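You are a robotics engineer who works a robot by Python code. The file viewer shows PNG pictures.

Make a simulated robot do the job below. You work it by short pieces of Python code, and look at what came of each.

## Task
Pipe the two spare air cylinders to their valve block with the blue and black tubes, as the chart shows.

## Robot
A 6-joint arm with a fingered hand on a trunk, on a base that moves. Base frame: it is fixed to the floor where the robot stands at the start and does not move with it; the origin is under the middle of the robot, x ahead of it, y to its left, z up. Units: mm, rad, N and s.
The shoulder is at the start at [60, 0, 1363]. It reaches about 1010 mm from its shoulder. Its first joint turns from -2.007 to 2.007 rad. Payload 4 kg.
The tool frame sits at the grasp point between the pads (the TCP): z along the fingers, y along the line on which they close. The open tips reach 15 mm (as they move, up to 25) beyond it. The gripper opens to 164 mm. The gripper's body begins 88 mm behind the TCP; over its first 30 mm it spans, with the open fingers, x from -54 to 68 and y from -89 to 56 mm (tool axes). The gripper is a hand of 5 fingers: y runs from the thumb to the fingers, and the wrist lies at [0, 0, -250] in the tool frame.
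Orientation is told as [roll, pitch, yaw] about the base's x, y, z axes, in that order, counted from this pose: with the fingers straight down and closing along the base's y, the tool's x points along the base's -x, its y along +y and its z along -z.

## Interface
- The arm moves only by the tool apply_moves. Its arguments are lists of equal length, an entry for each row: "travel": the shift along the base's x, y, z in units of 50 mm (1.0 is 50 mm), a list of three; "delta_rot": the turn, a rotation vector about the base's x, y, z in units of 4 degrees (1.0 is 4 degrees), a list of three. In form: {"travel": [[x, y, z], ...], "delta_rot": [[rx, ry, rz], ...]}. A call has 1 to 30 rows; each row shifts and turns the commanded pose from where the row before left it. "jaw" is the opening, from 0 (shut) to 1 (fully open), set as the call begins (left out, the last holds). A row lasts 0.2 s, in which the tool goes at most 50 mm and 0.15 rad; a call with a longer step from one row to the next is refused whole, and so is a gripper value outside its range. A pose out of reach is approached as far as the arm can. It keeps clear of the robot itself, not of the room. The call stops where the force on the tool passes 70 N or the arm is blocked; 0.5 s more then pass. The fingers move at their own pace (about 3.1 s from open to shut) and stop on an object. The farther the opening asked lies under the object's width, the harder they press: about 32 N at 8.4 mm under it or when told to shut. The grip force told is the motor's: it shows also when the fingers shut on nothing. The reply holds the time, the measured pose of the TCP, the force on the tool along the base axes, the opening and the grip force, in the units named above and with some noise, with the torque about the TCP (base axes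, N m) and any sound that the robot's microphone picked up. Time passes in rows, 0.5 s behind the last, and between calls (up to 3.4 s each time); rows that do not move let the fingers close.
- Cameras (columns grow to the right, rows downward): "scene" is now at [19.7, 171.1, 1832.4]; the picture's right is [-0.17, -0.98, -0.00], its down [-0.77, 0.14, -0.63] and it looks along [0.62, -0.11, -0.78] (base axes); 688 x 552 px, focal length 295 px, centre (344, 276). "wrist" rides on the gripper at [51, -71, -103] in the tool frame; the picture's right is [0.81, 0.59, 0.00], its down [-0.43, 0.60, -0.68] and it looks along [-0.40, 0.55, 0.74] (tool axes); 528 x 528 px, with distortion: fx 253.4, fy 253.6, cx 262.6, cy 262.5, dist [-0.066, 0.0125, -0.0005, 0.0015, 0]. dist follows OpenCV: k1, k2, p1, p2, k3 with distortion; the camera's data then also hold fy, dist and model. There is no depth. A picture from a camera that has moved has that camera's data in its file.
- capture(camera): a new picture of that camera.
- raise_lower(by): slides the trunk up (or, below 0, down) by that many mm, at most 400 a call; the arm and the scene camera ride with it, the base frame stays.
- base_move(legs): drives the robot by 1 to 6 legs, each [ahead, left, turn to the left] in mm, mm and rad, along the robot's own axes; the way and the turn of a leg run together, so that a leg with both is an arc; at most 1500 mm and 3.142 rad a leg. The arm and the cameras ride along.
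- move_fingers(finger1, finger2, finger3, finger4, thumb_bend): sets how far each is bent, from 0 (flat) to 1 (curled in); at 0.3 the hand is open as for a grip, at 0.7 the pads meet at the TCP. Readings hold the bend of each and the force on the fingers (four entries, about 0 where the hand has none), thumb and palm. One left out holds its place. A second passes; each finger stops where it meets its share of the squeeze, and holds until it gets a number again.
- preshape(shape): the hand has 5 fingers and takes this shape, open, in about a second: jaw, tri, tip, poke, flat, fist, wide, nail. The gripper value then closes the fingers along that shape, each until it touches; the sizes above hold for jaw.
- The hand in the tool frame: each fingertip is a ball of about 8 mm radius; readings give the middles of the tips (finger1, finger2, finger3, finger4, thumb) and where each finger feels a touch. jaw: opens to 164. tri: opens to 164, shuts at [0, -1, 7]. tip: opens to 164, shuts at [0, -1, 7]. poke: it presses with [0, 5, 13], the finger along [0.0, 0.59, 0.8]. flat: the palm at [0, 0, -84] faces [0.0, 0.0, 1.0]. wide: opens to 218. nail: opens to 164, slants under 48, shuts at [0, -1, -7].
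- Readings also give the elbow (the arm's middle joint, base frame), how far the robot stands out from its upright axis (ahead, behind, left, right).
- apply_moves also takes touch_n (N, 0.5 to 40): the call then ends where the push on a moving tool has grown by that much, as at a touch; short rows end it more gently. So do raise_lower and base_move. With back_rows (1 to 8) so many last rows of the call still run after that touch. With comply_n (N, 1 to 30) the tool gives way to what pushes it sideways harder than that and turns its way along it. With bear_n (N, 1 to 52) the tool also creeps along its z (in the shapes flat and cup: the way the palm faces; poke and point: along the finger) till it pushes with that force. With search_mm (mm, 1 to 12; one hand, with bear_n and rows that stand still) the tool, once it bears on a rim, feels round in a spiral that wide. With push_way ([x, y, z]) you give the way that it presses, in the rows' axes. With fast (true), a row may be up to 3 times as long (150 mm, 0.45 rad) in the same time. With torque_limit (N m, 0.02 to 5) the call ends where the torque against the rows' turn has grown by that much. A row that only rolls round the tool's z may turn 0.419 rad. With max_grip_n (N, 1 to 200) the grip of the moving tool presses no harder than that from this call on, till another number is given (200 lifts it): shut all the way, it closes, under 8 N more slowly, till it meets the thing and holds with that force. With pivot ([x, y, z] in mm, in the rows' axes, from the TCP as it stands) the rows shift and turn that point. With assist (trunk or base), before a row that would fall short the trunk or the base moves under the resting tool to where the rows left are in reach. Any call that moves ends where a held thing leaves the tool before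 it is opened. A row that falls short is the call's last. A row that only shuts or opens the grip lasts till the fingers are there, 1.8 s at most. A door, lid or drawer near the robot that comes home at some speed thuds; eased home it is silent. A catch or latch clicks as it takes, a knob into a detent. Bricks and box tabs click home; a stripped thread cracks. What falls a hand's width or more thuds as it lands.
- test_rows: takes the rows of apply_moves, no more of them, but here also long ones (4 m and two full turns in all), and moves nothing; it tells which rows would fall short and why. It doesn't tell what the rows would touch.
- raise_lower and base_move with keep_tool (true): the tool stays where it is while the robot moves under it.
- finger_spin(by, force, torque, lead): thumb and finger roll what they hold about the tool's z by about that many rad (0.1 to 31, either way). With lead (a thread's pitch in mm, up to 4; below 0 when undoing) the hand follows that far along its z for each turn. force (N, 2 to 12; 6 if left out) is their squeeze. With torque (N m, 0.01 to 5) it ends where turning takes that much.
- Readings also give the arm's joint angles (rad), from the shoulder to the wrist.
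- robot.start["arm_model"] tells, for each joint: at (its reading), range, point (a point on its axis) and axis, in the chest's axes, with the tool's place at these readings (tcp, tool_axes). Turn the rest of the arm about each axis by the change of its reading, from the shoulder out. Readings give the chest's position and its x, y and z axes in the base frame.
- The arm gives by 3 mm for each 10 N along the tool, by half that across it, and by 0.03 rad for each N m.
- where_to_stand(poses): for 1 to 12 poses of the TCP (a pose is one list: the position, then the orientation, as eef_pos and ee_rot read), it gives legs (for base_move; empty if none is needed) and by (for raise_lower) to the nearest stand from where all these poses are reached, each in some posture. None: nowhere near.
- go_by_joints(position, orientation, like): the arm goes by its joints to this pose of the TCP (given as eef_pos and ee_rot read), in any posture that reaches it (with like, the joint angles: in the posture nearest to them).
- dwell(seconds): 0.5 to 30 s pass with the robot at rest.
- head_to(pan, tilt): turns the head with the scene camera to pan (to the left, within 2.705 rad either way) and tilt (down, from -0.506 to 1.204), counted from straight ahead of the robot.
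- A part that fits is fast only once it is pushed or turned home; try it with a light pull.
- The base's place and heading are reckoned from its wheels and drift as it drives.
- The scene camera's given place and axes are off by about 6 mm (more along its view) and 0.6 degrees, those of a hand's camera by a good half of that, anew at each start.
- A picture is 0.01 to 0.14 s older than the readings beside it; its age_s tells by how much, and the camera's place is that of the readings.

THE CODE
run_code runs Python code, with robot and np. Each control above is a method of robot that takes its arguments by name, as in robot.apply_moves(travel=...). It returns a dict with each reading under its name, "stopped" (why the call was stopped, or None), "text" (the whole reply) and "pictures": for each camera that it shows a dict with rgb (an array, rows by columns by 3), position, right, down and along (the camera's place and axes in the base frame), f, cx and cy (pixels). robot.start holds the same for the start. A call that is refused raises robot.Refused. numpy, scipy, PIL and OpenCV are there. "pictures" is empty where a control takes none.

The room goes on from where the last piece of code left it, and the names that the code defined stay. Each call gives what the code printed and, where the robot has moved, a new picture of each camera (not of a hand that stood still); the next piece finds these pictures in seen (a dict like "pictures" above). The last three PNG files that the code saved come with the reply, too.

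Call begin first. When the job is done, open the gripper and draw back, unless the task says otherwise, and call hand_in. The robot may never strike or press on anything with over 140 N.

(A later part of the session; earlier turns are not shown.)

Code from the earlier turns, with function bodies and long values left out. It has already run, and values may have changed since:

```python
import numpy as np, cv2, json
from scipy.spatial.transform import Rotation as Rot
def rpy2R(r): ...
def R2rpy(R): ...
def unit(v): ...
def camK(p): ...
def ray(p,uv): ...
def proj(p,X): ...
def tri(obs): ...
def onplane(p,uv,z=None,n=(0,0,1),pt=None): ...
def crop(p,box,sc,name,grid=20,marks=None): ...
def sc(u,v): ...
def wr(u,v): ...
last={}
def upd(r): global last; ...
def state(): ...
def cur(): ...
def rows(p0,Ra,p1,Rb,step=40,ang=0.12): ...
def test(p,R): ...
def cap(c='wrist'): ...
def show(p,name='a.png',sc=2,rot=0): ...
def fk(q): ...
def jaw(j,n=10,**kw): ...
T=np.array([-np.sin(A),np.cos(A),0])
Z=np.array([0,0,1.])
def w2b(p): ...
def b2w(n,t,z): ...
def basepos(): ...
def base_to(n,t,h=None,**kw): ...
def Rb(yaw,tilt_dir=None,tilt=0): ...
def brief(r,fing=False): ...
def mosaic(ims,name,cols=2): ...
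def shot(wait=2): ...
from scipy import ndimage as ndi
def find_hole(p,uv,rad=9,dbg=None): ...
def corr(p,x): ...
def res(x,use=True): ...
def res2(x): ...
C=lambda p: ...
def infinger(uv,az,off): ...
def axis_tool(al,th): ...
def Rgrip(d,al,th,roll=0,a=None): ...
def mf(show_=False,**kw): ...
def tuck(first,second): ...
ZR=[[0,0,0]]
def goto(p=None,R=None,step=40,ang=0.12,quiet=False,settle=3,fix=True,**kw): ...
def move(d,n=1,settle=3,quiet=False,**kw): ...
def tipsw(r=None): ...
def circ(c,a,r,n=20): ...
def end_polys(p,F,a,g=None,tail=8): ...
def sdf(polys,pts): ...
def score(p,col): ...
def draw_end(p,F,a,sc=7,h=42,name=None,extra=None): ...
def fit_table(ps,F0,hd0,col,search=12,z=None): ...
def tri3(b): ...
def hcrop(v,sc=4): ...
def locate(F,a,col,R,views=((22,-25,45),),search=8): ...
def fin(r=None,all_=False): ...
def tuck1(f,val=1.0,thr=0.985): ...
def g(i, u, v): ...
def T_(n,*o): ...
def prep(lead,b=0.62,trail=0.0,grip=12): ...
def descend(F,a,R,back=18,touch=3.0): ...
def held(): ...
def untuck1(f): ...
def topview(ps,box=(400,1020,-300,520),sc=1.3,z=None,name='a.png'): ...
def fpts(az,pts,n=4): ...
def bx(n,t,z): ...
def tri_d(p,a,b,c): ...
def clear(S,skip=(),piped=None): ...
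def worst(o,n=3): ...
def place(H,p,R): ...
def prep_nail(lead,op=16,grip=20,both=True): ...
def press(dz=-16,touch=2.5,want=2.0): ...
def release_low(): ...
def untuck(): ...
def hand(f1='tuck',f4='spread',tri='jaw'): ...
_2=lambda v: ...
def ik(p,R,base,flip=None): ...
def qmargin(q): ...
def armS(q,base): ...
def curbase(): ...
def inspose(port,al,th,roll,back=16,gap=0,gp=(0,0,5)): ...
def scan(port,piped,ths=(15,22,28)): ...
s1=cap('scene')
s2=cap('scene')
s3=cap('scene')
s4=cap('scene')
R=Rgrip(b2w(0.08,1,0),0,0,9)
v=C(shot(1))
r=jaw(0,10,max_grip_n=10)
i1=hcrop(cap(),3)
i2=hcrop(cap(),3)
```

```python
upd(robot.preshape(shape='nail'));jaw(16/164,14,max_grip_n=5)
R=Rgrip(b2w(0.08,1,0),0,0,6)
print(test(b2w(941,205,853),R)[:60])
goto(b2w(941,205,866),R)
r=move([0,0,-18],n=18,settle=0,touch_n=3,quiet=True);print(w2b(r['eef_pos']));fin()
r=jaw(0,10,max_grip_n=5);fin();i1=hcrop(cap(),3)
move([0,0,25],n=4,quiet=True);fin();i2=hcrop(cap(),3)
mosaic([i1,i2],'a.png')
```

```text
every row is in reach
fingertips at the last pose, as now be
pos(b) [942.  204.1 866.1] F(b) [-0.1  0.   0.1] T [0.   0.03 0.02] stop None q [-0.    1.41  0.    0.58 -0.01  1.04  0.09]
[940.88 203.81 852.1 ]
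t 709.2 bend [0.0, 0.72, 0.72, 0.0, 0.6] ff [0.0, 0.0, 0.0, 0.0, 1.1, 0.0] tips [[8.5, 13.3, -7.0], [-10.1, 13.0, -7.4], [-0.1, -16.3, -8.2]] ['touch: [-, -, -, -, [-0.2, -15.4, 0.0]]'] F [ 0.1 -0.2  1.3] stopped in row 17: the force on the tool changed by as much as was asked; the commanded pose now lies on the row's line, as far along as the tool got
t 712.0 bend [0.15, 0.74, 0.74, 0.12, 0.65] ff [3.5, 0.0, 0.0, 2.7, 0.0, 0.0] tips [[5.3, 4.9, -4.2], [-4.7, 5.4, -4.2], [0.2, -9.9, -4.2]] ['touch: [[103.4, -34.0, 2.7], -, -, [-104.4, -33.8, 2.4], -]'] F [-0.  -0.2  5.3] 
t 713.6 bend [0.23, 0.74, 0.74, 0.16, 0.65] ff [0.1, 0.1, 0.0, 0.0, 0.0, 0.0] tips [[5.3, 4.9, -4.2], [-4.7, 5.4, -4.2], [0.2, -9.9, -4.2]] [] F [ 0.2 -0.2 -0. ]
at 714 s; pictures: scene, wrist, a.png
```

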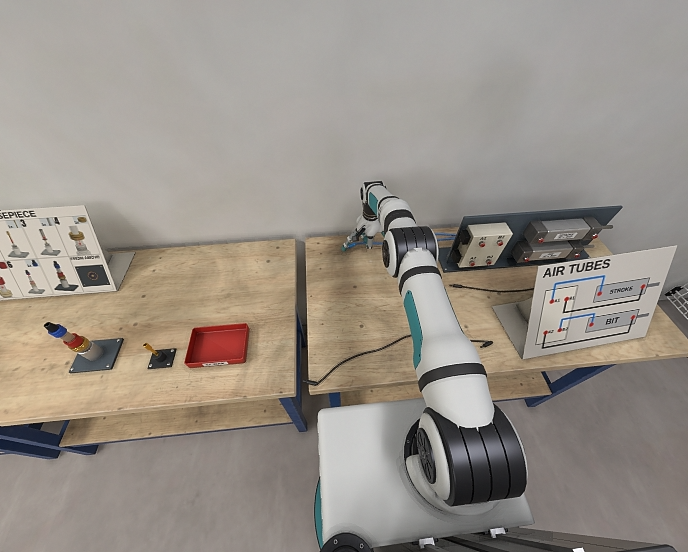

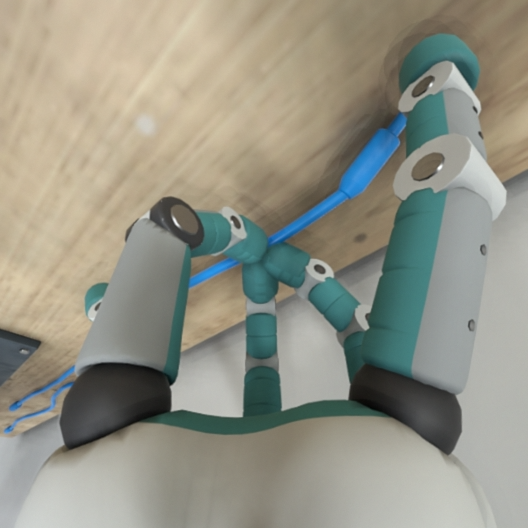

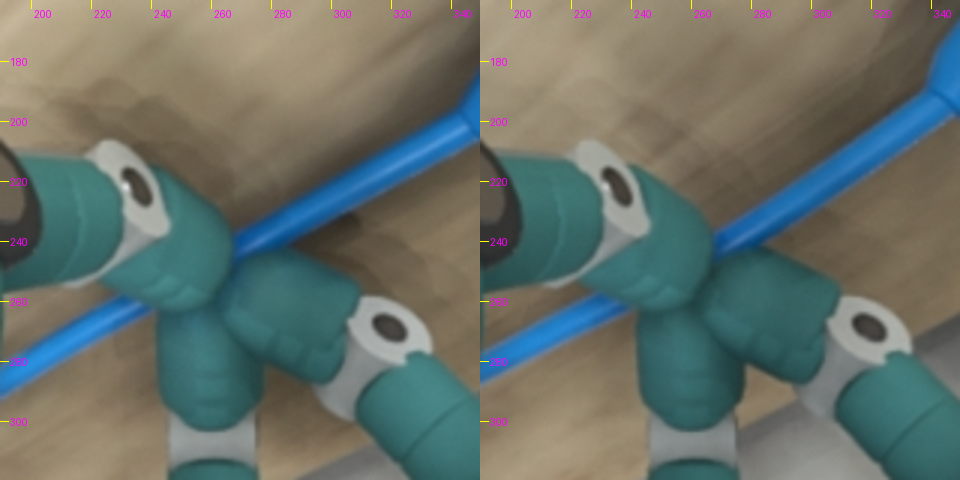

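```python
def Rd(dn,dt,roll=0): return Rgrip(b2w(dn,dt,0),0,0,roll)
for p_,R_ in (((915,320,915),Rd(-0.2,1,6)),((850,420,930),Rd(-0.5,0.85,0)),((720,450,940),Rd(-0.8,0.5))):
    r=goto(b2w(*p_),R_,step=15,fix=False,settle=2)
    if r['stopped']: break
crop(cap('scene'),(230,190,560,420),3.5,'b.png')
```

```text
pos(b) [914.7 320.  914.8] F(b) [ 0.5  0.1 -0.3] T [-0.01 -0.01  0.01] stop None q [-0.15  1.2   0.    0.86  0.01  0.97 -0.05]
pos(b) [850.  418.8 930. ] F(b) [-0.7  0.3 -0.6] T [-0.05  0.01  0.01] stop None q [-0.31  1.13  0.    0.96 -0.    1.05 -0.22]
pos(b) [720.9 451.8 941.1] F(b) [-0.2  0.  -0.8] T [0.03 0.01 0.  ] stop None q [-0.43  0.8   0.    1.55  0.    0.78 -0.58]
at 721 s; pictures: scene, wrist, b.png
```

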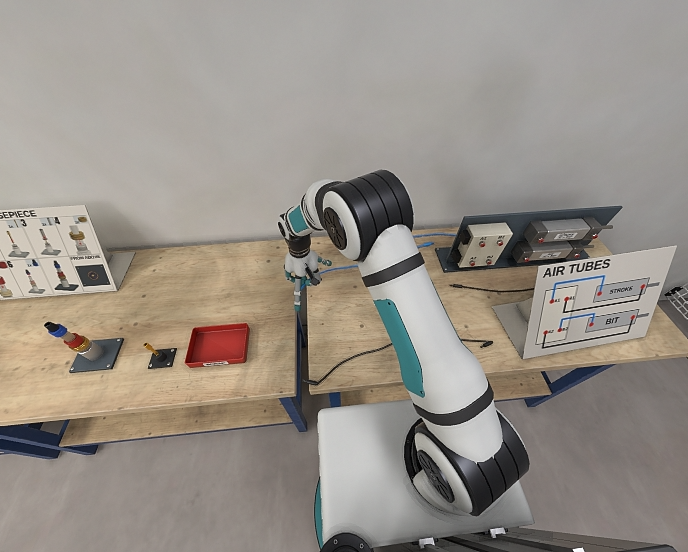

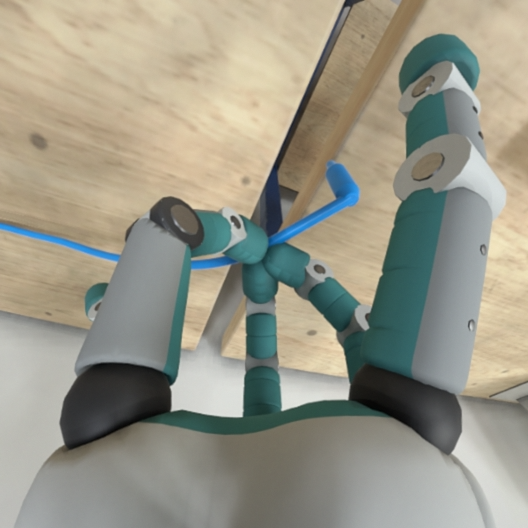

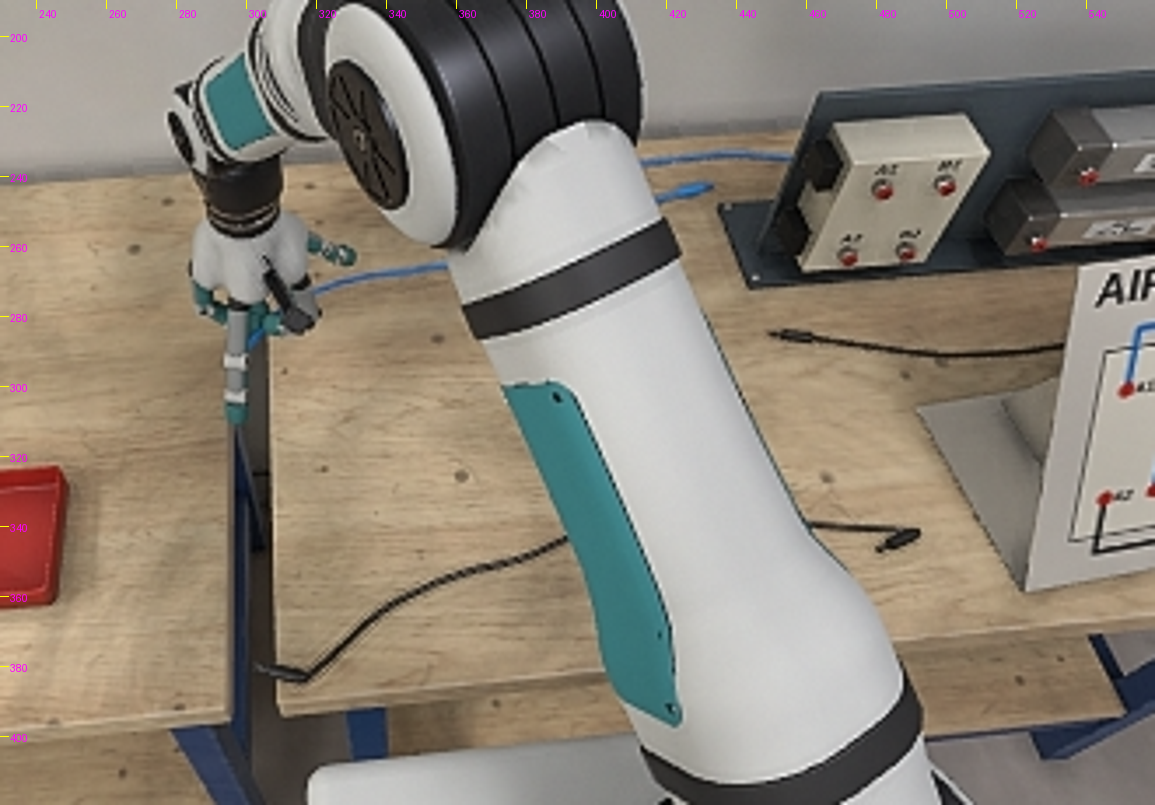

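```python
goto(b2w(690,380,950),Rd(-1,0.1),step=15,quiet=True)
base_to(-130,204)
goto(b2w(425,300,930),Rd(-1,0.15),step=15)
v=C(shot(1));show(v,'a.png',1.5)
crop(cap('scene'),(200,120,560,400),3,'b.png')
```

```text
base (array([-131.45,  201.21]), 0.113) None tcp [439.3  378.68 949.3 ]
pos(b) [425.  298.6 930. ] F(b) [-0.1 -0.1 -0.3] T [ 0.02 -0.    0.01] stop None q [-0.19  0.65  0.    1.88  0.01  0.61 -1.25]
at 729 s; pictures: scene, wrist, a.png, b.png
```

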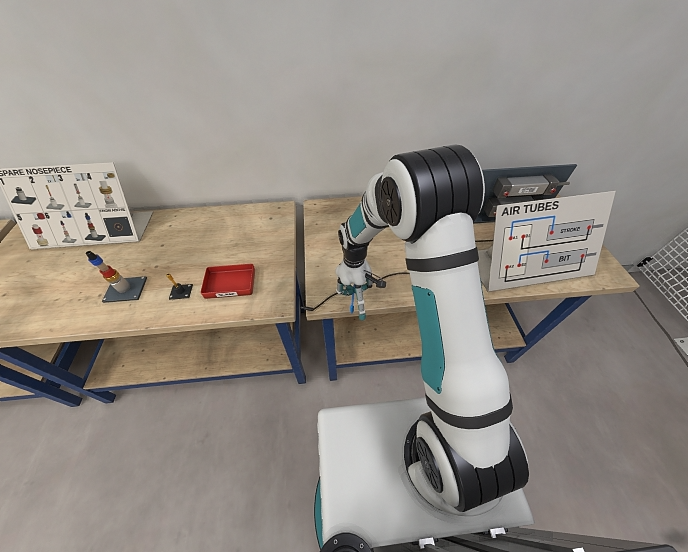

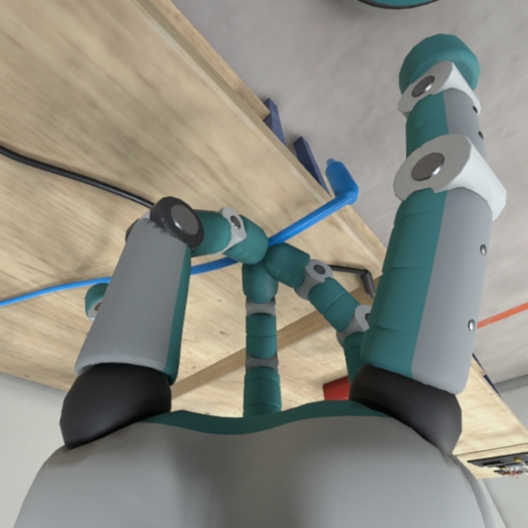

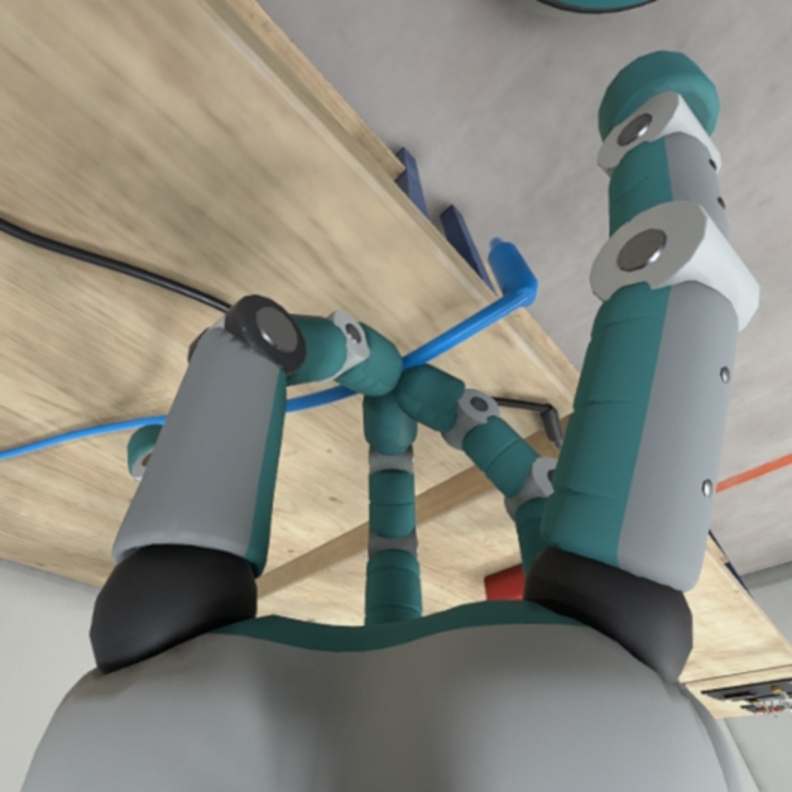

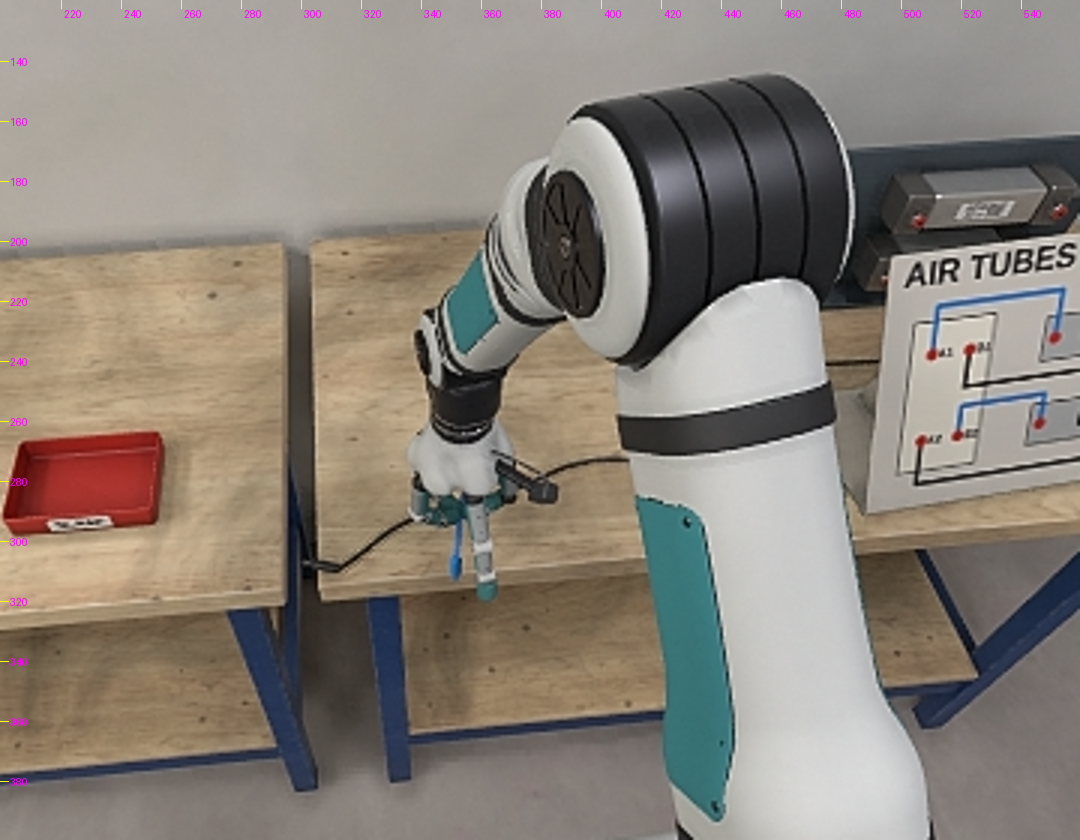

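```python
goto(b2w(420,298,866),step=10)
jaw(40/164,8)
move([0,0,110],n=6,quiet=True)
v0=C(shot(1))
def prep(lead,b=0.60,trail=0.0,grip=20):
    other='finger4' if lead=='finger1' else 'finger1'
    upd(robot.preshape(shape='tri'));jaw(45/164,12,max_grip_n=grip)
    mf(**{other:trail,lead:1.0});tuck1(lead)
    mf(finger2=b,finger3=b,thumb_bend=b);mf(finger2=b,finger3=b,thumb_bend=b);fin(all_=True)
prep('finger1',trail=0.45)
def Rhang(az,al,th,d=None):
    """sleeve hanging along d (default down); the fingers point toward bench azimuth az"""
    a=axis_tool(al,th);b=unit(np.array([0,0,1.])-a[2]*a);d=-Z if d is None else unit(d)
    bw=b2w(np.cos(np.radians(az)),np.sin(np.radians(az)),0);bw=unit(bw-(bw@d)*d)
    return np.array([d,bw,np.cross(d,bw)]).T@np.array([a,b,np.cross(a,b)])
for base in ((-131,201,0,1233),(-230,201,0,1100),(-300,201,0,1100),(-300,201,0,1000),(-131,500,0,1100),(-131,600,0,1200)):
    for az in (0,20,-30,-45):
        R=Rhang(az,0,24);p=b2w(370,305,825)-R[:,2]*40
        print(base,az,[(q.round(2).tolist(),round(qmargin(q),2)) for q in ik(p,R,base) if qmargin(q)>0])
```

```text
pos(b) [420.8 298.2 866.1] F(b) [-0.4  0.3  0.1] T [0.02 0.02 0.  ] stop None q [-0.19  0.78  0.    1.87  0.01  0.49 -1.25]
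t 752.7 bend [1.0, 0.6, 0.6, 0.45, 0.6] ff [0.0, 0.0, 0.0, 0.1, 0.0, 0.1] tips [[-20.0, 5.8, -47.4], [16.7, 23.3, 7.0], [-16.9, 23.1, 6.6], [-56.6, -19.0, 7.3], [-0.4, -29.2, 6.9]] [] F [-0.1 -0.1  0.2] 
(-131, 201, 0, 1233) 0 []
(-131, 201, 0, 1233) 20 []
(-131, 201, 0, 1233) -30 [([-0.84, 1.13, 0.0, 2.15, -1.84, 1.18, 1.72], np.float64(0.23)), ([-0.84, 1.13, 0.0, 2.15, 1.3, -1.18, -1.42], np.float64(0.23))]
(-131, 201, 0, 1233) -45 [([-0.85, 1.14, 0.0, 1.98, -1.49, 1.15, 1.54], np.float64(0.26)), ([-0.85, 1.14, 0.0, 1.98, 1.65, -1.15, -1.6], np.float64(0.26))]
(-230, 201, 0, 1100) 0 [([-0.36, 0.69, 0.0, 2.45, -2.78, 1.15, 1.57], np.float64(0.08)), ([-0.36, 0.69, 0.0, 2.45, 0.36, -1.15, -1.57], np.float64(0.12))]
(-230, 201, 0, 1100) 20 [([-0.04, 0.69, 0.0, 2.45, 2.84, 1.16, 1.57], np.float64(0.02)), ([-0.04, 0.69, 0.0, 2.45, -0.3, -1.16, -1.57], np.float64(0.11))]
(-230, 201, 0, 1100) -30 [([-0.65, 0.76, 0.0, 2.18, -1.87, 1.08, 1.36], np.float64(0.33)), ([-0.65, 0.76, 0.0, 2.18, 1.27, -1.08, -1.79], np.float64(0.33))]
(-230, 201, 0, 1100) -45 [([-0.69, 0.83, 0.0, 1.97, -1.51, 1.14, 1.2], np.float64(0.27)), ([-0.69, 0.83, 0.0, 1.97, 1.63, -1.14, -1.95], np.float64(0.27))]
(-300, 201, 0, 1100) 0 [([-0.29, 0.73, 0.0, 2.27, -2.83, 1.01, 1.52], np.float64(0.03)), ([-0.29, 0.73, 0.0, 2.27, 0.31, -1.01, -1.62], np.float64(0.3))]
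(-300, 201, 0, 1100) 20 [([-0.04, 0.73, 0.0, 2.26, 2.8, 1.01, 1.62], np.float64(0.06)), ([-0.04, 0.73, 0.0, 2.26, -0.34, -1.01, -1.52], np.float64(0.3))]
(-300, 201, 0, 1100) -30 [([-0.55, 0.82, 0.0, 2.0, -1.91, 1.02, 1.24], np.float64(0.39)), ([-0.55, 0.82, 0.0, 2.0, 1.24, -1.02, -1.9], np.float64(0.39))]
(-300, 201, 0, 1100) -45 [([-0.6, 0.9, 0.0, 1.78, -1.54, 1.12, 1.07], np.float64(0.3)), ([-0.6, 0.9, 0.0, 1.78, 1.6, -1.12, -2.07], np.float64(0.3))]
(-300, 201, 0, 1000) 0 [([-0.29, 0.42, 0.0, 2.35, -2.77, 0.8, 1.43], np.float64(0.09)), ([-0.29, 0.42, 0.0, 2.35, 0.37, -0.8, -1.71], np.float64(0.21))]
(-300, 201, 0, 1000) 20 [([-0.04, 0.42, 0.0, 2.35, 2.74, 0.81, 1.73], np.float64(0.12)), ([-0.04, 0.42, 0.0, 2.35, -0.4, -0.81, -1.42], np.float64(0.22))]
(-300, 201, 0, 1000) -30 [([-0.55, 0.56, 0.0, 2.08, -1.79, 0.97, 1.03], np.float64(0.44)), ([-0.55, 0.56, 0.0, 2.08, 1.35, -0.97, -2.11], np.float64(0.44))]
(-300, 201, 0, 1000) -45 [([-0.6, 0.67, 0.0, 1.86, -1.46, 1.13, 0.9], np.float64(0.29)), ([-0.6, 0.67, 0.0, 1.86, 1.68, -1.13, -2.24], np.float64(0.29))]
(-131, 500, 0, 1100) 0 [([0.83, 0.69, 0.0, 2.53, 2.33, 1.2, 1.51], np.float64(0.04)), ([0.83, 0.69, 0.0, 2.53, -0.81, -1.2, -1.63], np.float64(0.04))]
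(-131, 500, 0, 1100) 20 [([0.98, 0.72, 0.0, 2.31, 1.77, 1.13, 1.69], np.float64(0.25)), ([0.98, 0.72, 0.0, 2.31, -1.38, -1.13, -1.45], np.float64(0.25))]
(-131, 500, 0, 1100) -30 []
(-131, 500, 0, 1100) -45 [([0.03, 0.68, 0.0, 2.55, -2.41, 1.22, 1.64], np.float64(0.02)), ([0.03, 0.68, 0.0, 2.55, 0.73, -1.22, -1.5], np.float64(0.02))]
(-131, 600, 0, 1200) 0 [([1.03, 1.03, 0.0, 2.15, 2.13, 1.17, 1.53], np.float64(0.24)), ([1.03, 1.03, 0.0, 2.15, -1.02, -1.17, -1.61], np.float64(0.24))]
(-131, 600, 0, 1200) 20 [([1.11, 1.07, 0.0, 1.91, 1.61, 1.14, 1.75], np.float64(0.27)), ([1.11, 1.07, 0.0, 1.91, -1.53, -1.14, -1.39], np.float64(0.27))]
(-131, 600, 0, 1200) -30 [([0.65, 1.04, 0.0, 2.34, -0.12, -1.39, -1.6], np.float64(0.03))]
(-131, 600, 0, 1200) -45 [([0.4, 1.04, 0.0, 2.32, -2.78, 1.35, 1.65], np.float64(0.06)), ([0.4, 1.04, 0.0, 2.32, 0.36, -1.35, -1.49], np.float64(0.06))]
at 753 s; pictures: scene, wrist
```

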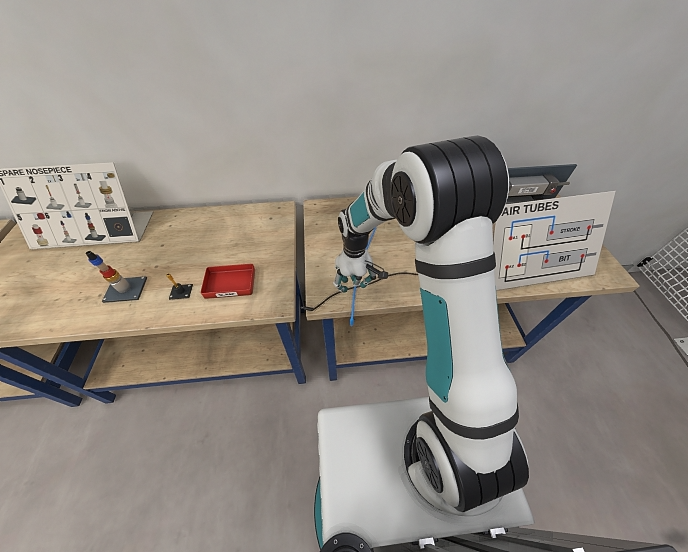

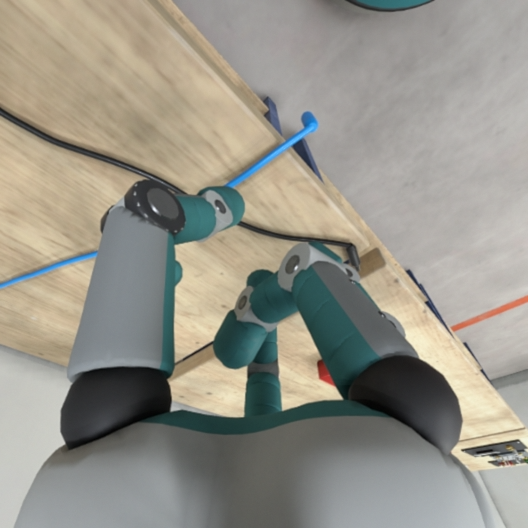

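```python
from scipy.spatial.transform import Slerp
def follow(q,p0,Ra,p1,Rb_,base,H=None,skip=(),n=16,base1=None,verbose=True):
    sl=Slerp([0,1],Rot.from_matrix([Ra,Rb_]));m=9;o_min={};jump=0
    for s_ in np.linspace(0,1,n):
        p=p0+(p1-p0)*s_;R=sl(s_).as_matrix();b=np.array(base)+(0 if base1 is None else (np.array(base1)-np.array(base))*s_)
        sols=ik(p,R,b)
        if not sols:
            if verbose: print('  unreachable at',round(s_,2))
            return None,-9,-99
        qn=min(sols,key=lambda x:np.abs(x-q).max());jump=max(jump,np.abs(qn-q).max() if s_>0 else 0);q=qn;m=min(m,qmargin(q))
        if H is not None:
            o=clear(np.vstack([place(H,p,R),armS(q,b)]),skip=skip)
            for k in o: o_min[k]=min(o_min.get(k,1e9),o[k])
    if verbose: print('  q',q.round(2),'margin',round(m,2),'jump',round(jump,2),worst(o_min) if o_min else '')
    return q,(m if jump<1.2 else -1),min(o_min.values()) if o_min else 0
H=hand('tuck','half')
for base in ((100,100,0,1300),(100,250,0,1300),(100,400,0,1300),(60,201,0,1233)):
    for roll in (45,55):
        p,R=inspose('B2',0,25,roll)
        print(base,roll,[(q.round(2).tolist(),round(qmargin(q),2),worst(clear(np.vstack([place(H,p,R),armS(q,base)]),skip=('B2',)),2)) for q in ik(p,R,base) if qmargin(q)>0])
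```

```text
(100, 100, 0, 1300) 45 [([0.27, 0.99, 0.0, 1.84, 0.97, -0.66, 0.06], np.float64(0.73), [('block', 13.7), ('A2', 19.0)])]
(100, 100, 0, 1300) 55 [([0.22, 1.06, 0.0, 1.81, 0.99, -0.86, 0.02], np.float64(0.56), [('A2', 12.2), ('block', 13.7)])]
(100, 250, 0, 1300) 45 [([0.54, 1.07, 0.0, 1.63, 0.77, -0.5, -0.0], np.float64(0.91), [('block', 13.7), ('A2', 19.0)])]
(100, 250, 0, 1300) 55 [([0.5, 1.13, 0.0, 1.62, 0.76, -0.71, -0.03], np.float64(0.7), [('A2', 12.2), ('block', 13.7)])]
(100, 400, 0, 1300) 45 [([0.75, 1.23, 0.0, 1.23, -2.35, 0.26, 2.92], np.float64(0.08), [('block', 13.7), ('A2', 19.0)]), ([0.75, 1.23, 0.0, 1.23, 0.79, -0.26, -0.22], np.float64(1.15), [('block', 13.7), ('A2', 19.0)])]
(100, 400, 0, 1300) 55 [([0.72, 1.27, 0.0, 1.26, 0.66, -0.48, -0.14], np.float64(0.93), [('A2', 12.2), ('block', 13.7)])]
(60, 201, 0, 1233) 45 [([0.43, 0.93, 0.0, 1.66, -2.06, 0.48, 2.89], np.float64(0.11), [('block', 13.7), ('A2', 19.0)]), ([0.43, 0.93, 0.0, 1.66, 1.08, -0.48, -0.25], np.float64(0.9), [('block', 13.7), ('A2', 19.0)])]
(60, 201, 0, 1233) 55 [([0.38, 0.98, 0.0, 1.67, -2.15, 0.68, 2.95], np.float64(0.06), [('A2', 12.2), ('block', 13.7)]), ([0.38, 0.98, 0.0, 1.67, 1.0, -0.68, -0.2], np.float64(0.73), [('A2', 12.2), ('block', 13.7)])]
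at 753 s; pictures: none, as the robot has not moved
```

```python
def gojoint(p,R,q):
    r=upd(robot.go_by_joints(position=[float(x) for x in p],orientation=[float(x) for x in R2rpy(R)],like=[float(x) for x in q]));
    r=upd(robot.apply_moves(travel=ZR*3,delta_rot=ZR*3));brief(r);return r
def trunk(z,**kw):
    r=upd(robot.raise_lower(by=float(z-last['chest position'][2]),**kw))
    if r['stopped']: print(r['stopped'])
    return r
base_to(-270,230)
R=Rhang(-15,0,24);p=b2w(290,320,980)
q=[q for q in ik(p,R,curbase()) if q[5]<0][0];print(q,qmargin(q))
gojoint(p,R,q)
trunk(1100)
goto(b2w(305,320,830),R)
v1=C(shot(1));show(v1,'a.png',1.5)
```

```text
base (array([-276.94,  232.61]), 0.116) None tcp [282.49 327.13 975.7 ]
[-0.48  0.69  0.    2.39  0.76 -1.1  -1.62] 0.17713222668994266
pos(b) [290.7 320.2 979.4] F(b) [0.3 0.  0. ] T [-0.01  0.    0.03] stop None q [-0.48  0.68  0.    2.39  0.76 -1.1  -1.62]
pos(b) [306.1 320.1 829.8] F(b) [0.2 0.  0.4] T [-0.02  0.01  0.03] stop None q [-0.46  0.74  0.    2.33  0.74 -1.1  -1.62]
at 763 s; pictures: scene, wrist, a.png
```

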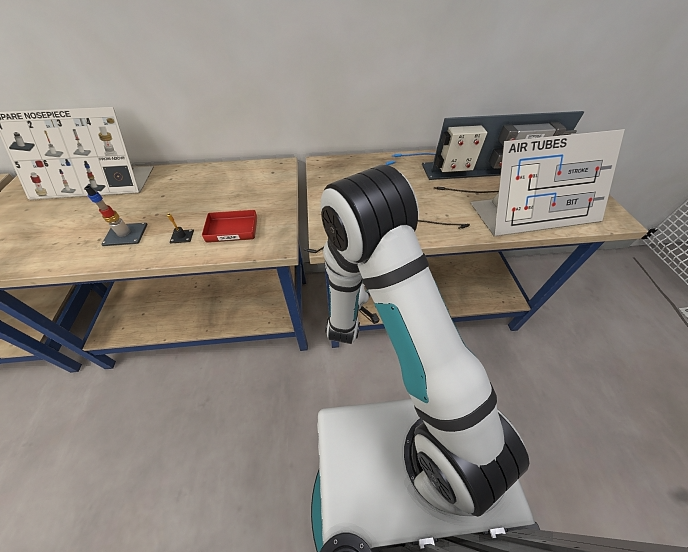

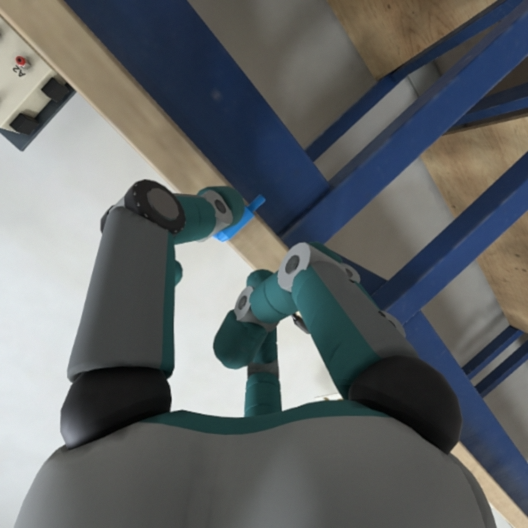

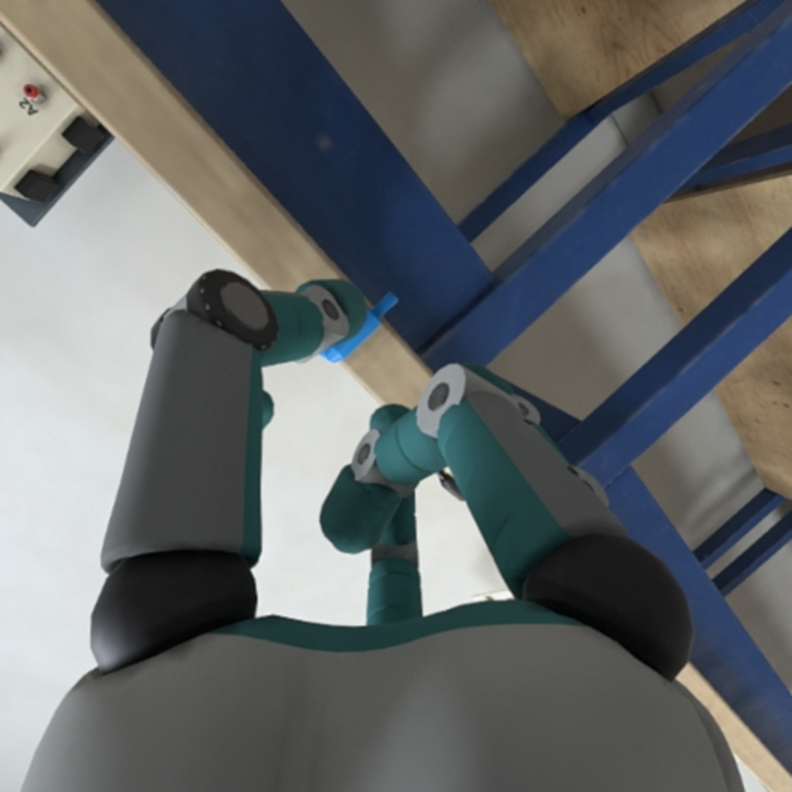

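```python
lib6=r'''
from scipy.optimize import minimize
def score(p,col):
    im=p['rgb'].astype(float);r,g,b=im[...,0],im[...,1],im[...,2]
    teal=(g>1.35*r+4)&(b<1.25*g)&(g>25)
    if col=='k':
        bg=np.median(r[:150,170:370])*0.85;s=np.clip((bg-r)/(bg-55),0,1)
    elif col=='K':
        s=np.clip((95-im.max(2))/35,0,1)*np.clip((26-(b-r))/12,0,1)
    elif col=='U':
        s=np.clip((b-r-20)/70,0,1)*np.clip((g-r-12)/30,0,1)*np.clip((b-75)/40,0,1)
    else:
        s=np.clip((b-r+35)/140,0,1)
    return s,ndi.binary_dilation(teal,iterations=2)
def fit3d(ps,F0,a0,col,sig=(30,30,30),siga=0.15,search=0,rad=62,masks=None):
    data=[];a0=unit(a0);u=unit(np.cross(a0,[0.31,0.8,0.2]));w=np.cross(a0,u)
    for j,p in enumerate(ps):
        s,bad=score(p,col);uv=proj(p,F0-a0*8)
        yy,xx=np.mgrid[0:528,0:528];m=(np.hypot(xx-uv[0],yy-uv[1])<rad)&~bad
        if masks is not None: m&=~masks[j]
        data.append((p,np.c_[xx[m],yy[m]].astype(float),s[m]))
    def un(x): return F0+x[:3],unit(a0+u*x[3]+w*x[4])
    def cost(x):
        F,a=un(x);c=0
        for p,pts,s in data:
            m=1/(1+np.exp(np.clip(sdf(end_polys(p,F,a,tail=0),pts)/0.4,-30,30)));c+=(m*(1-2*s)).sum()
        return c+2*((x[:3]/np.array(sig))**2).sum()+2*((x[3:]/siga)**2).sum()
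    x=np.zeros(5)
    if search:
        g=np.arange(-search,search+1,4);x=np.r_[min(([i,j,k] for i in g for j in g for k in g),key=lambda t:cost(np.r_[t,0,0])),0,0]
    for it in range(2):
        o=minimize(cost,x,method='Nelder-Mead',options=dict(initial_simplex=np.vstack([x,x+np.diag([2,2,2,0.06,0.06])]),xatol=0.02,fatol=0.05,maxfev=900));x=o.x
    return un(x)
def blue_centroid(p,uv,rad=70):
    s,bad=score(p,'U');yy,xx=np.mgrid[0:528,0:528];m=(s>0.6)&~bad&(np.hypot(xx-uv[0],yy-uv[1])<rad)
    m=ndi.binary_opening(m,iterations=4)
    if m.sum()<10: return None
    return np.array(ndi.center_of_mass(m))[::-1]
'''
open('lib6.py','w').write(lib6);exec(lib6)
vs=[]
for p_,az in (((318,335,850),-15),((325,355,835),-35),((320,315,875),0)):
    goto(b2w(*p_),Rhang(az,0,24),quiet=True);vs.append(C(shot(2)))
X0=b2w(370,305,830)
obs_=[(v,blue_centroid(v,proj(v,X0))) for v in vs];print([o[1] for o in obs_])
X,e=tri(obs_);print(w2b(X),e)
F,a=fit3d(vs,X-Z*15,-Z,'U');print(w2b(F),w2b(a))
mosaic([draw_end(v,F,a,6) for v in vs],'a.png',3)
```

```text
[array([250.31, 180.64]), array([246.4 , 181.09]), array([276.81, 173.1 ])]
[373.95 305.18 821.02] [3.0, 13.7, 11.5]
[370.49 304.84 817.01] [-0.04 -0.01 -1.  ]
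at 771 s; pictures: scene, wrist, a.png
```

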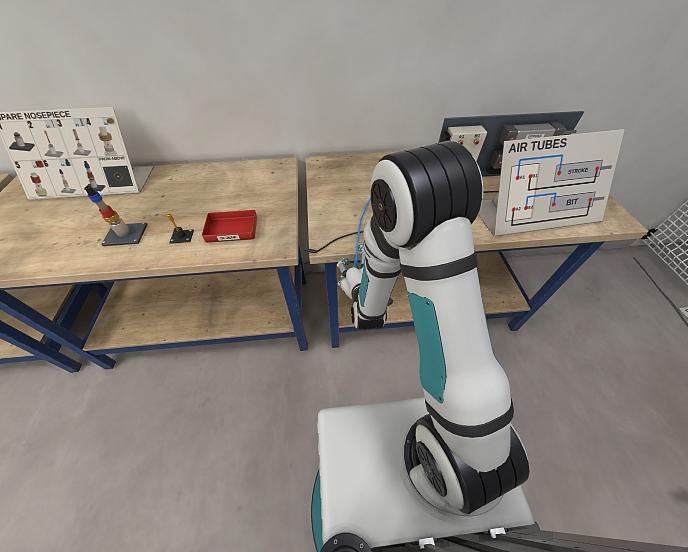

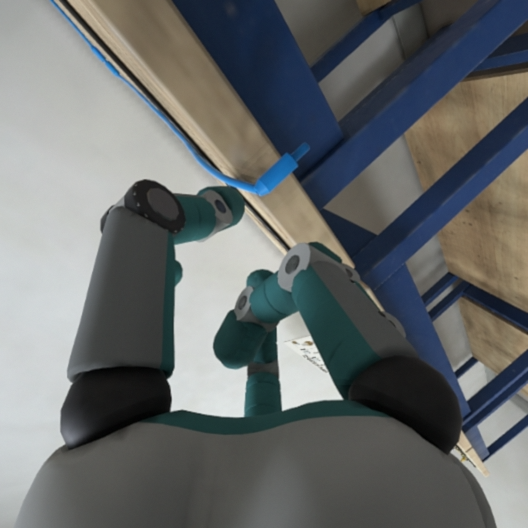

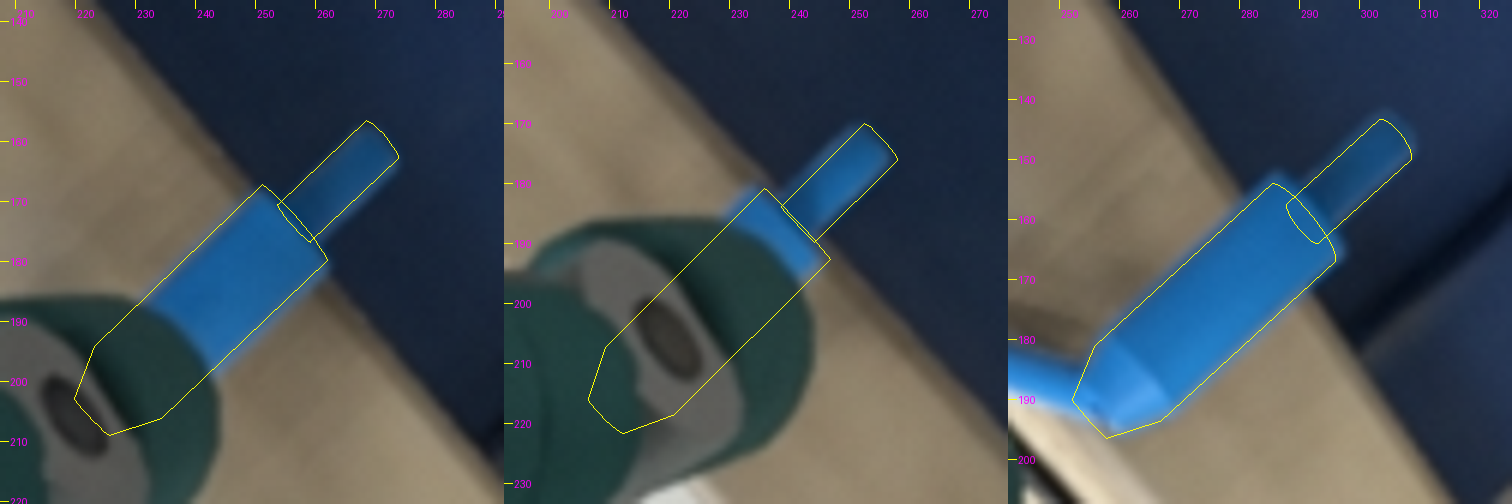

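```python
a=-Z.copy()
R=Rhang(-10,0,24);gp=np.array([0,0,6.5]);tgt=F-a*16-R@gp
bw=unit(R[:,2]*[1,1,0])
goto(tgt-bw*40,R,quiet=True)
goto(tgt,R,step=8)
v=C(shot(2));i1=draw_end(v,F,a,7)
tri3(0.645);v=C(shot(4));i2=draw_end(v,F,a,7);fin()
mosaic([i1,i2],'a.png')
```

```text
pos(b) [365.4 305.9 836.3] F(b) [ 0.1  0.1 -0.4] T [ 0.01  0.06 -0.02] stop None q [-0.32  0.75  0.    2.23  0.54 -1.01 -1.66]
t 776.5 bend [1.0, 0.64, 0.63, 0.45, 0.64] ff [0.1, 0.0, 0.0, 0.0, 0.0, 0.0] tips [[12.5, 16.7, 7.1], [-12.8, 16.7, 7.2], [0.0, -20.9, 6.7]] [] F [-0.2 -0.  -0.3] 
t 777.4 bend [1.0, 0.64, 0.63, 0.45, 0.64] ff [0.0, 0.1, 0.0, 0.0, 0.0, 0.1] tips [[12.5, 16.7, 7.1], [-11.7, 16.6, 7.3], [0.0, -20.9, 6.7]] [] F [ 0.  -0.2  0.2]
at 777 s; pictures: scene, wrist, a.png
```

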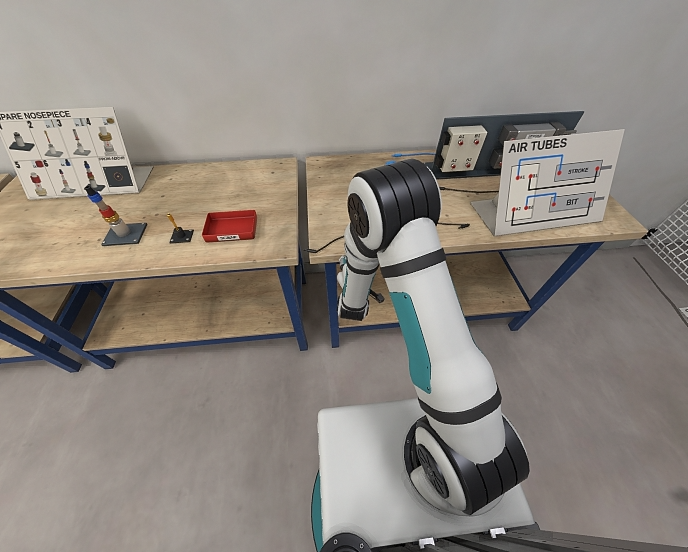

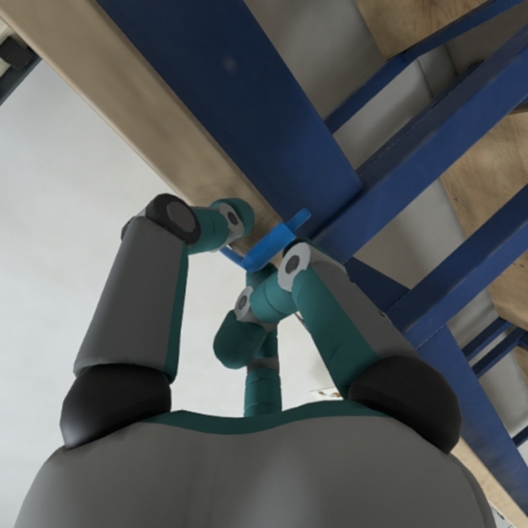

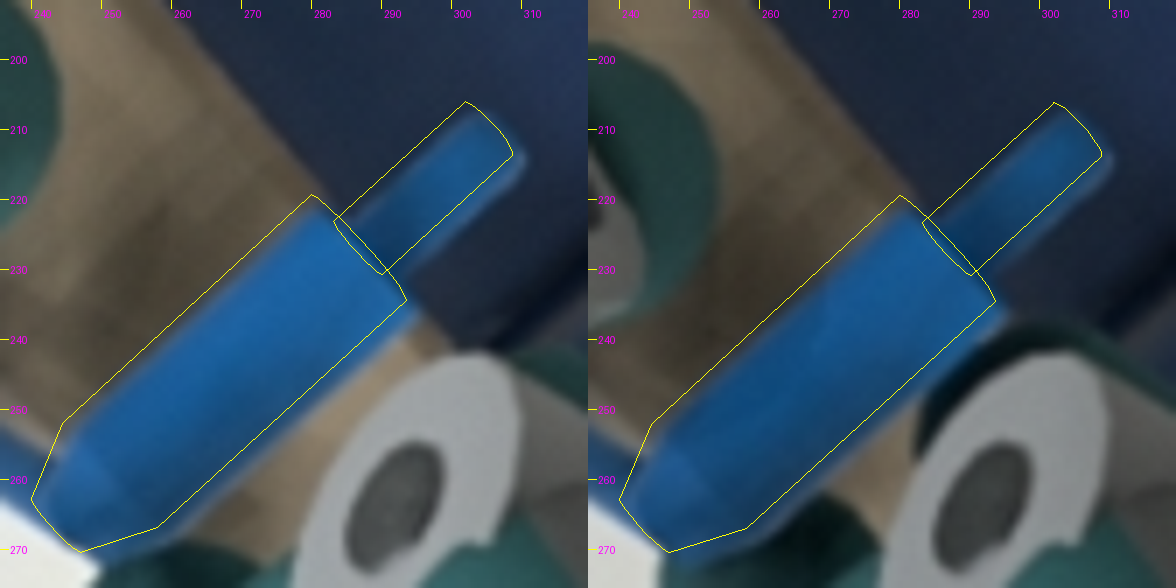

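```python
tri3(0.70);upd(robot.dwell(seconds=2));fin()
v=C(shot(1));i1=draw_end(v,F,a,7)
upd(robot.dwell(seconds=8));fin()
v=C(shot(1));i2=draw_end(v,F,a,7)
mosaic([i1,i2],'a.png')
```

```text
t 778.7 bend [1.0, 0.63, 0.65, 0.45, 0.71] ff [0.0, 4.0, 2.7, 0.1, 7.6, 0.1] tips [[9.0, 14.4, 11.0], [-7.7, 13.6, 10.1], [-0.1, -5.5, 5.0]] ['touch: [-, [8.1, 9.4, 9.3], [-7.8, 10.8, 3.6], -, [2.4, -1.5, 5.0]]'] F [-0.2 -0.  -0.2] 
t 781.0 bend [1.0, 0.68, 0.7, 0.45, 0.7] ff [0.1, 0.1, 0.0, 0.1, 0.0, 0.1] tips [[9.1, 5.2, 7.7], [-6.0, 4.9, 6.6], [0.4, -10.4, 6.9]] [] F [0. 0. 0.] 
t 789.2 bend [1.0, 0.68, 0.7, 0.45, 0.7] ff [0.1, 0.0, 0.1, 0.0, 0.1, 0.1] tips [[9.1, 5.2, 7.7], [-6.0, 4.9, 6.6], [0.4, -10.4, 6.9]] [] F [ 0.  -0.  -0.1]
at 790 s; pictures: scene, wrist, a.png
```

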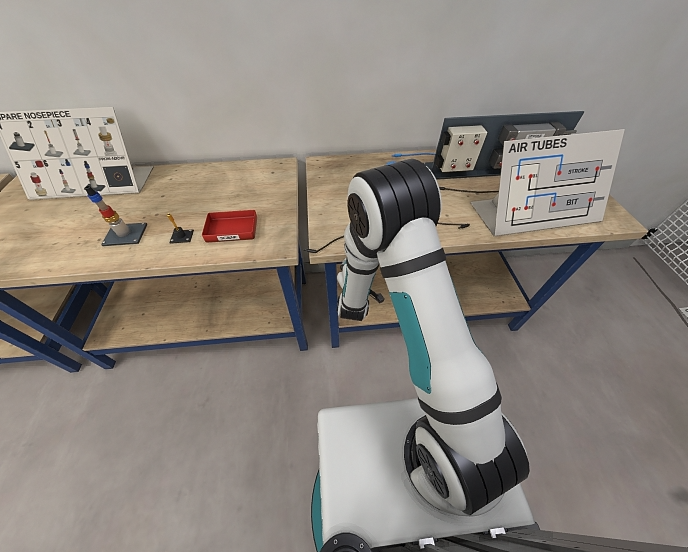

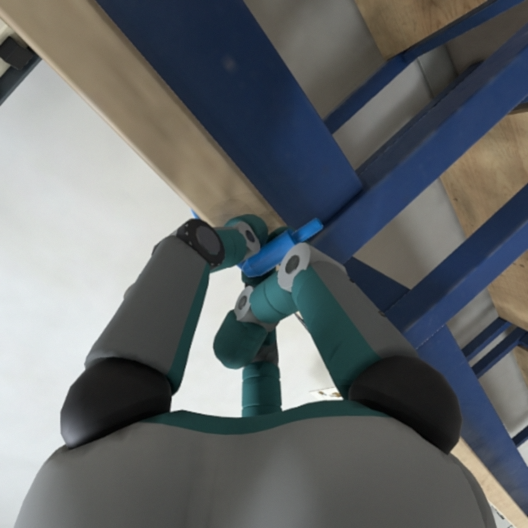

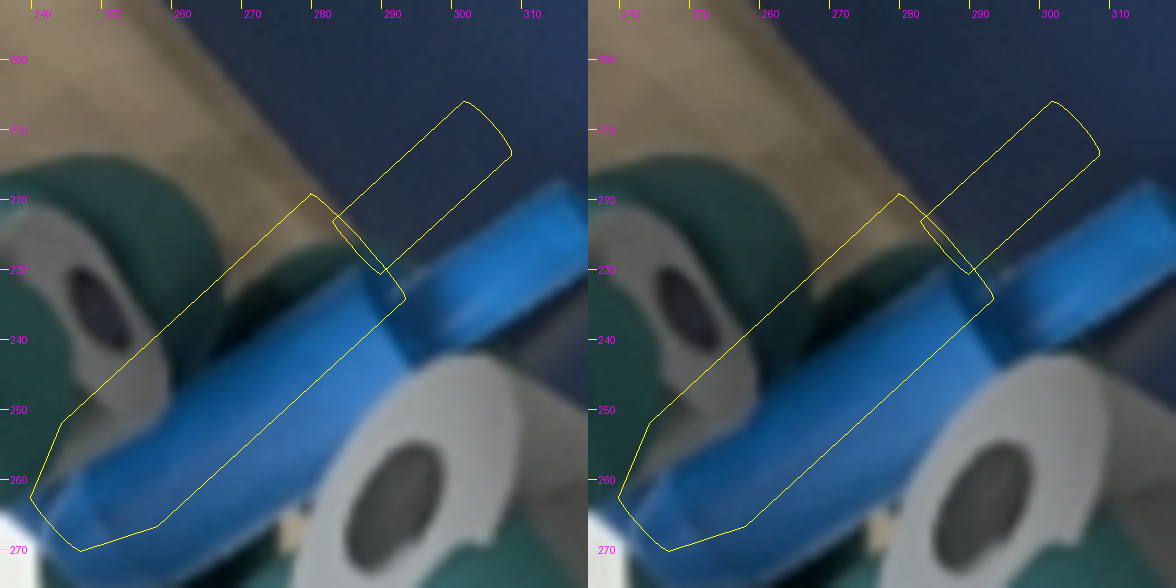

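```python
mf(finger2=0.6,finger3=0.6,thumb_bend=0.6);mf(finger2=0.6,finger3=0.6,thumb_bend=0.6)
p,R=cur();goto(p-bw*35,R,step=8,quiet=True)
mf(finger2=0.69,finger3=0.69,thumb_bend=0.6);upd(robot.dwell(seconds=3));fin()
def hang_locate(F,col,al=0,th=15,az0=-10,search=0):
    vs=[]
    sg=1 if al==0 else -1
    for daz,back,side,up in ((0,45,12,45),(-28,45,25,40),(25,45,15,50)):
        R=Rhang(az0+daz*sg,al,th);b=unit(R[:,2]*[1,1,0])
        goto(F-b*back+R[:,1]*side+Z*(up if al==0 else 0),R,quiet=True);vs.append(C(shot(3)))
    F,a=fit3d(vs,F,-Z,col,siga=0.05,search=search);print('hang F',w2b(F),w2b(a))
    return F,a,vs
F,a,vs=hang_locate(F,'U',search=4)
mosaic([draw_end(v,F,a,6) for v in vs],'a.png',3)
```

```text
t 798.9 bend [1.0, 0.68, 0.68, 0.45, 0.6] ff [0.1, 0.0, 0.1, 0.1, 0.1, 0.0] tips [[7.1, 8.6, 7.3], [-7.4, 8.6, 6.7], [0.5, -27.2, 6.9]] [] F [-0.  0.  0.] 
hang F [361.69 304.21 815.03] [-0.03  0.01 -1.  ]
at 807 s; pictures: scene, wrist, a.png
```

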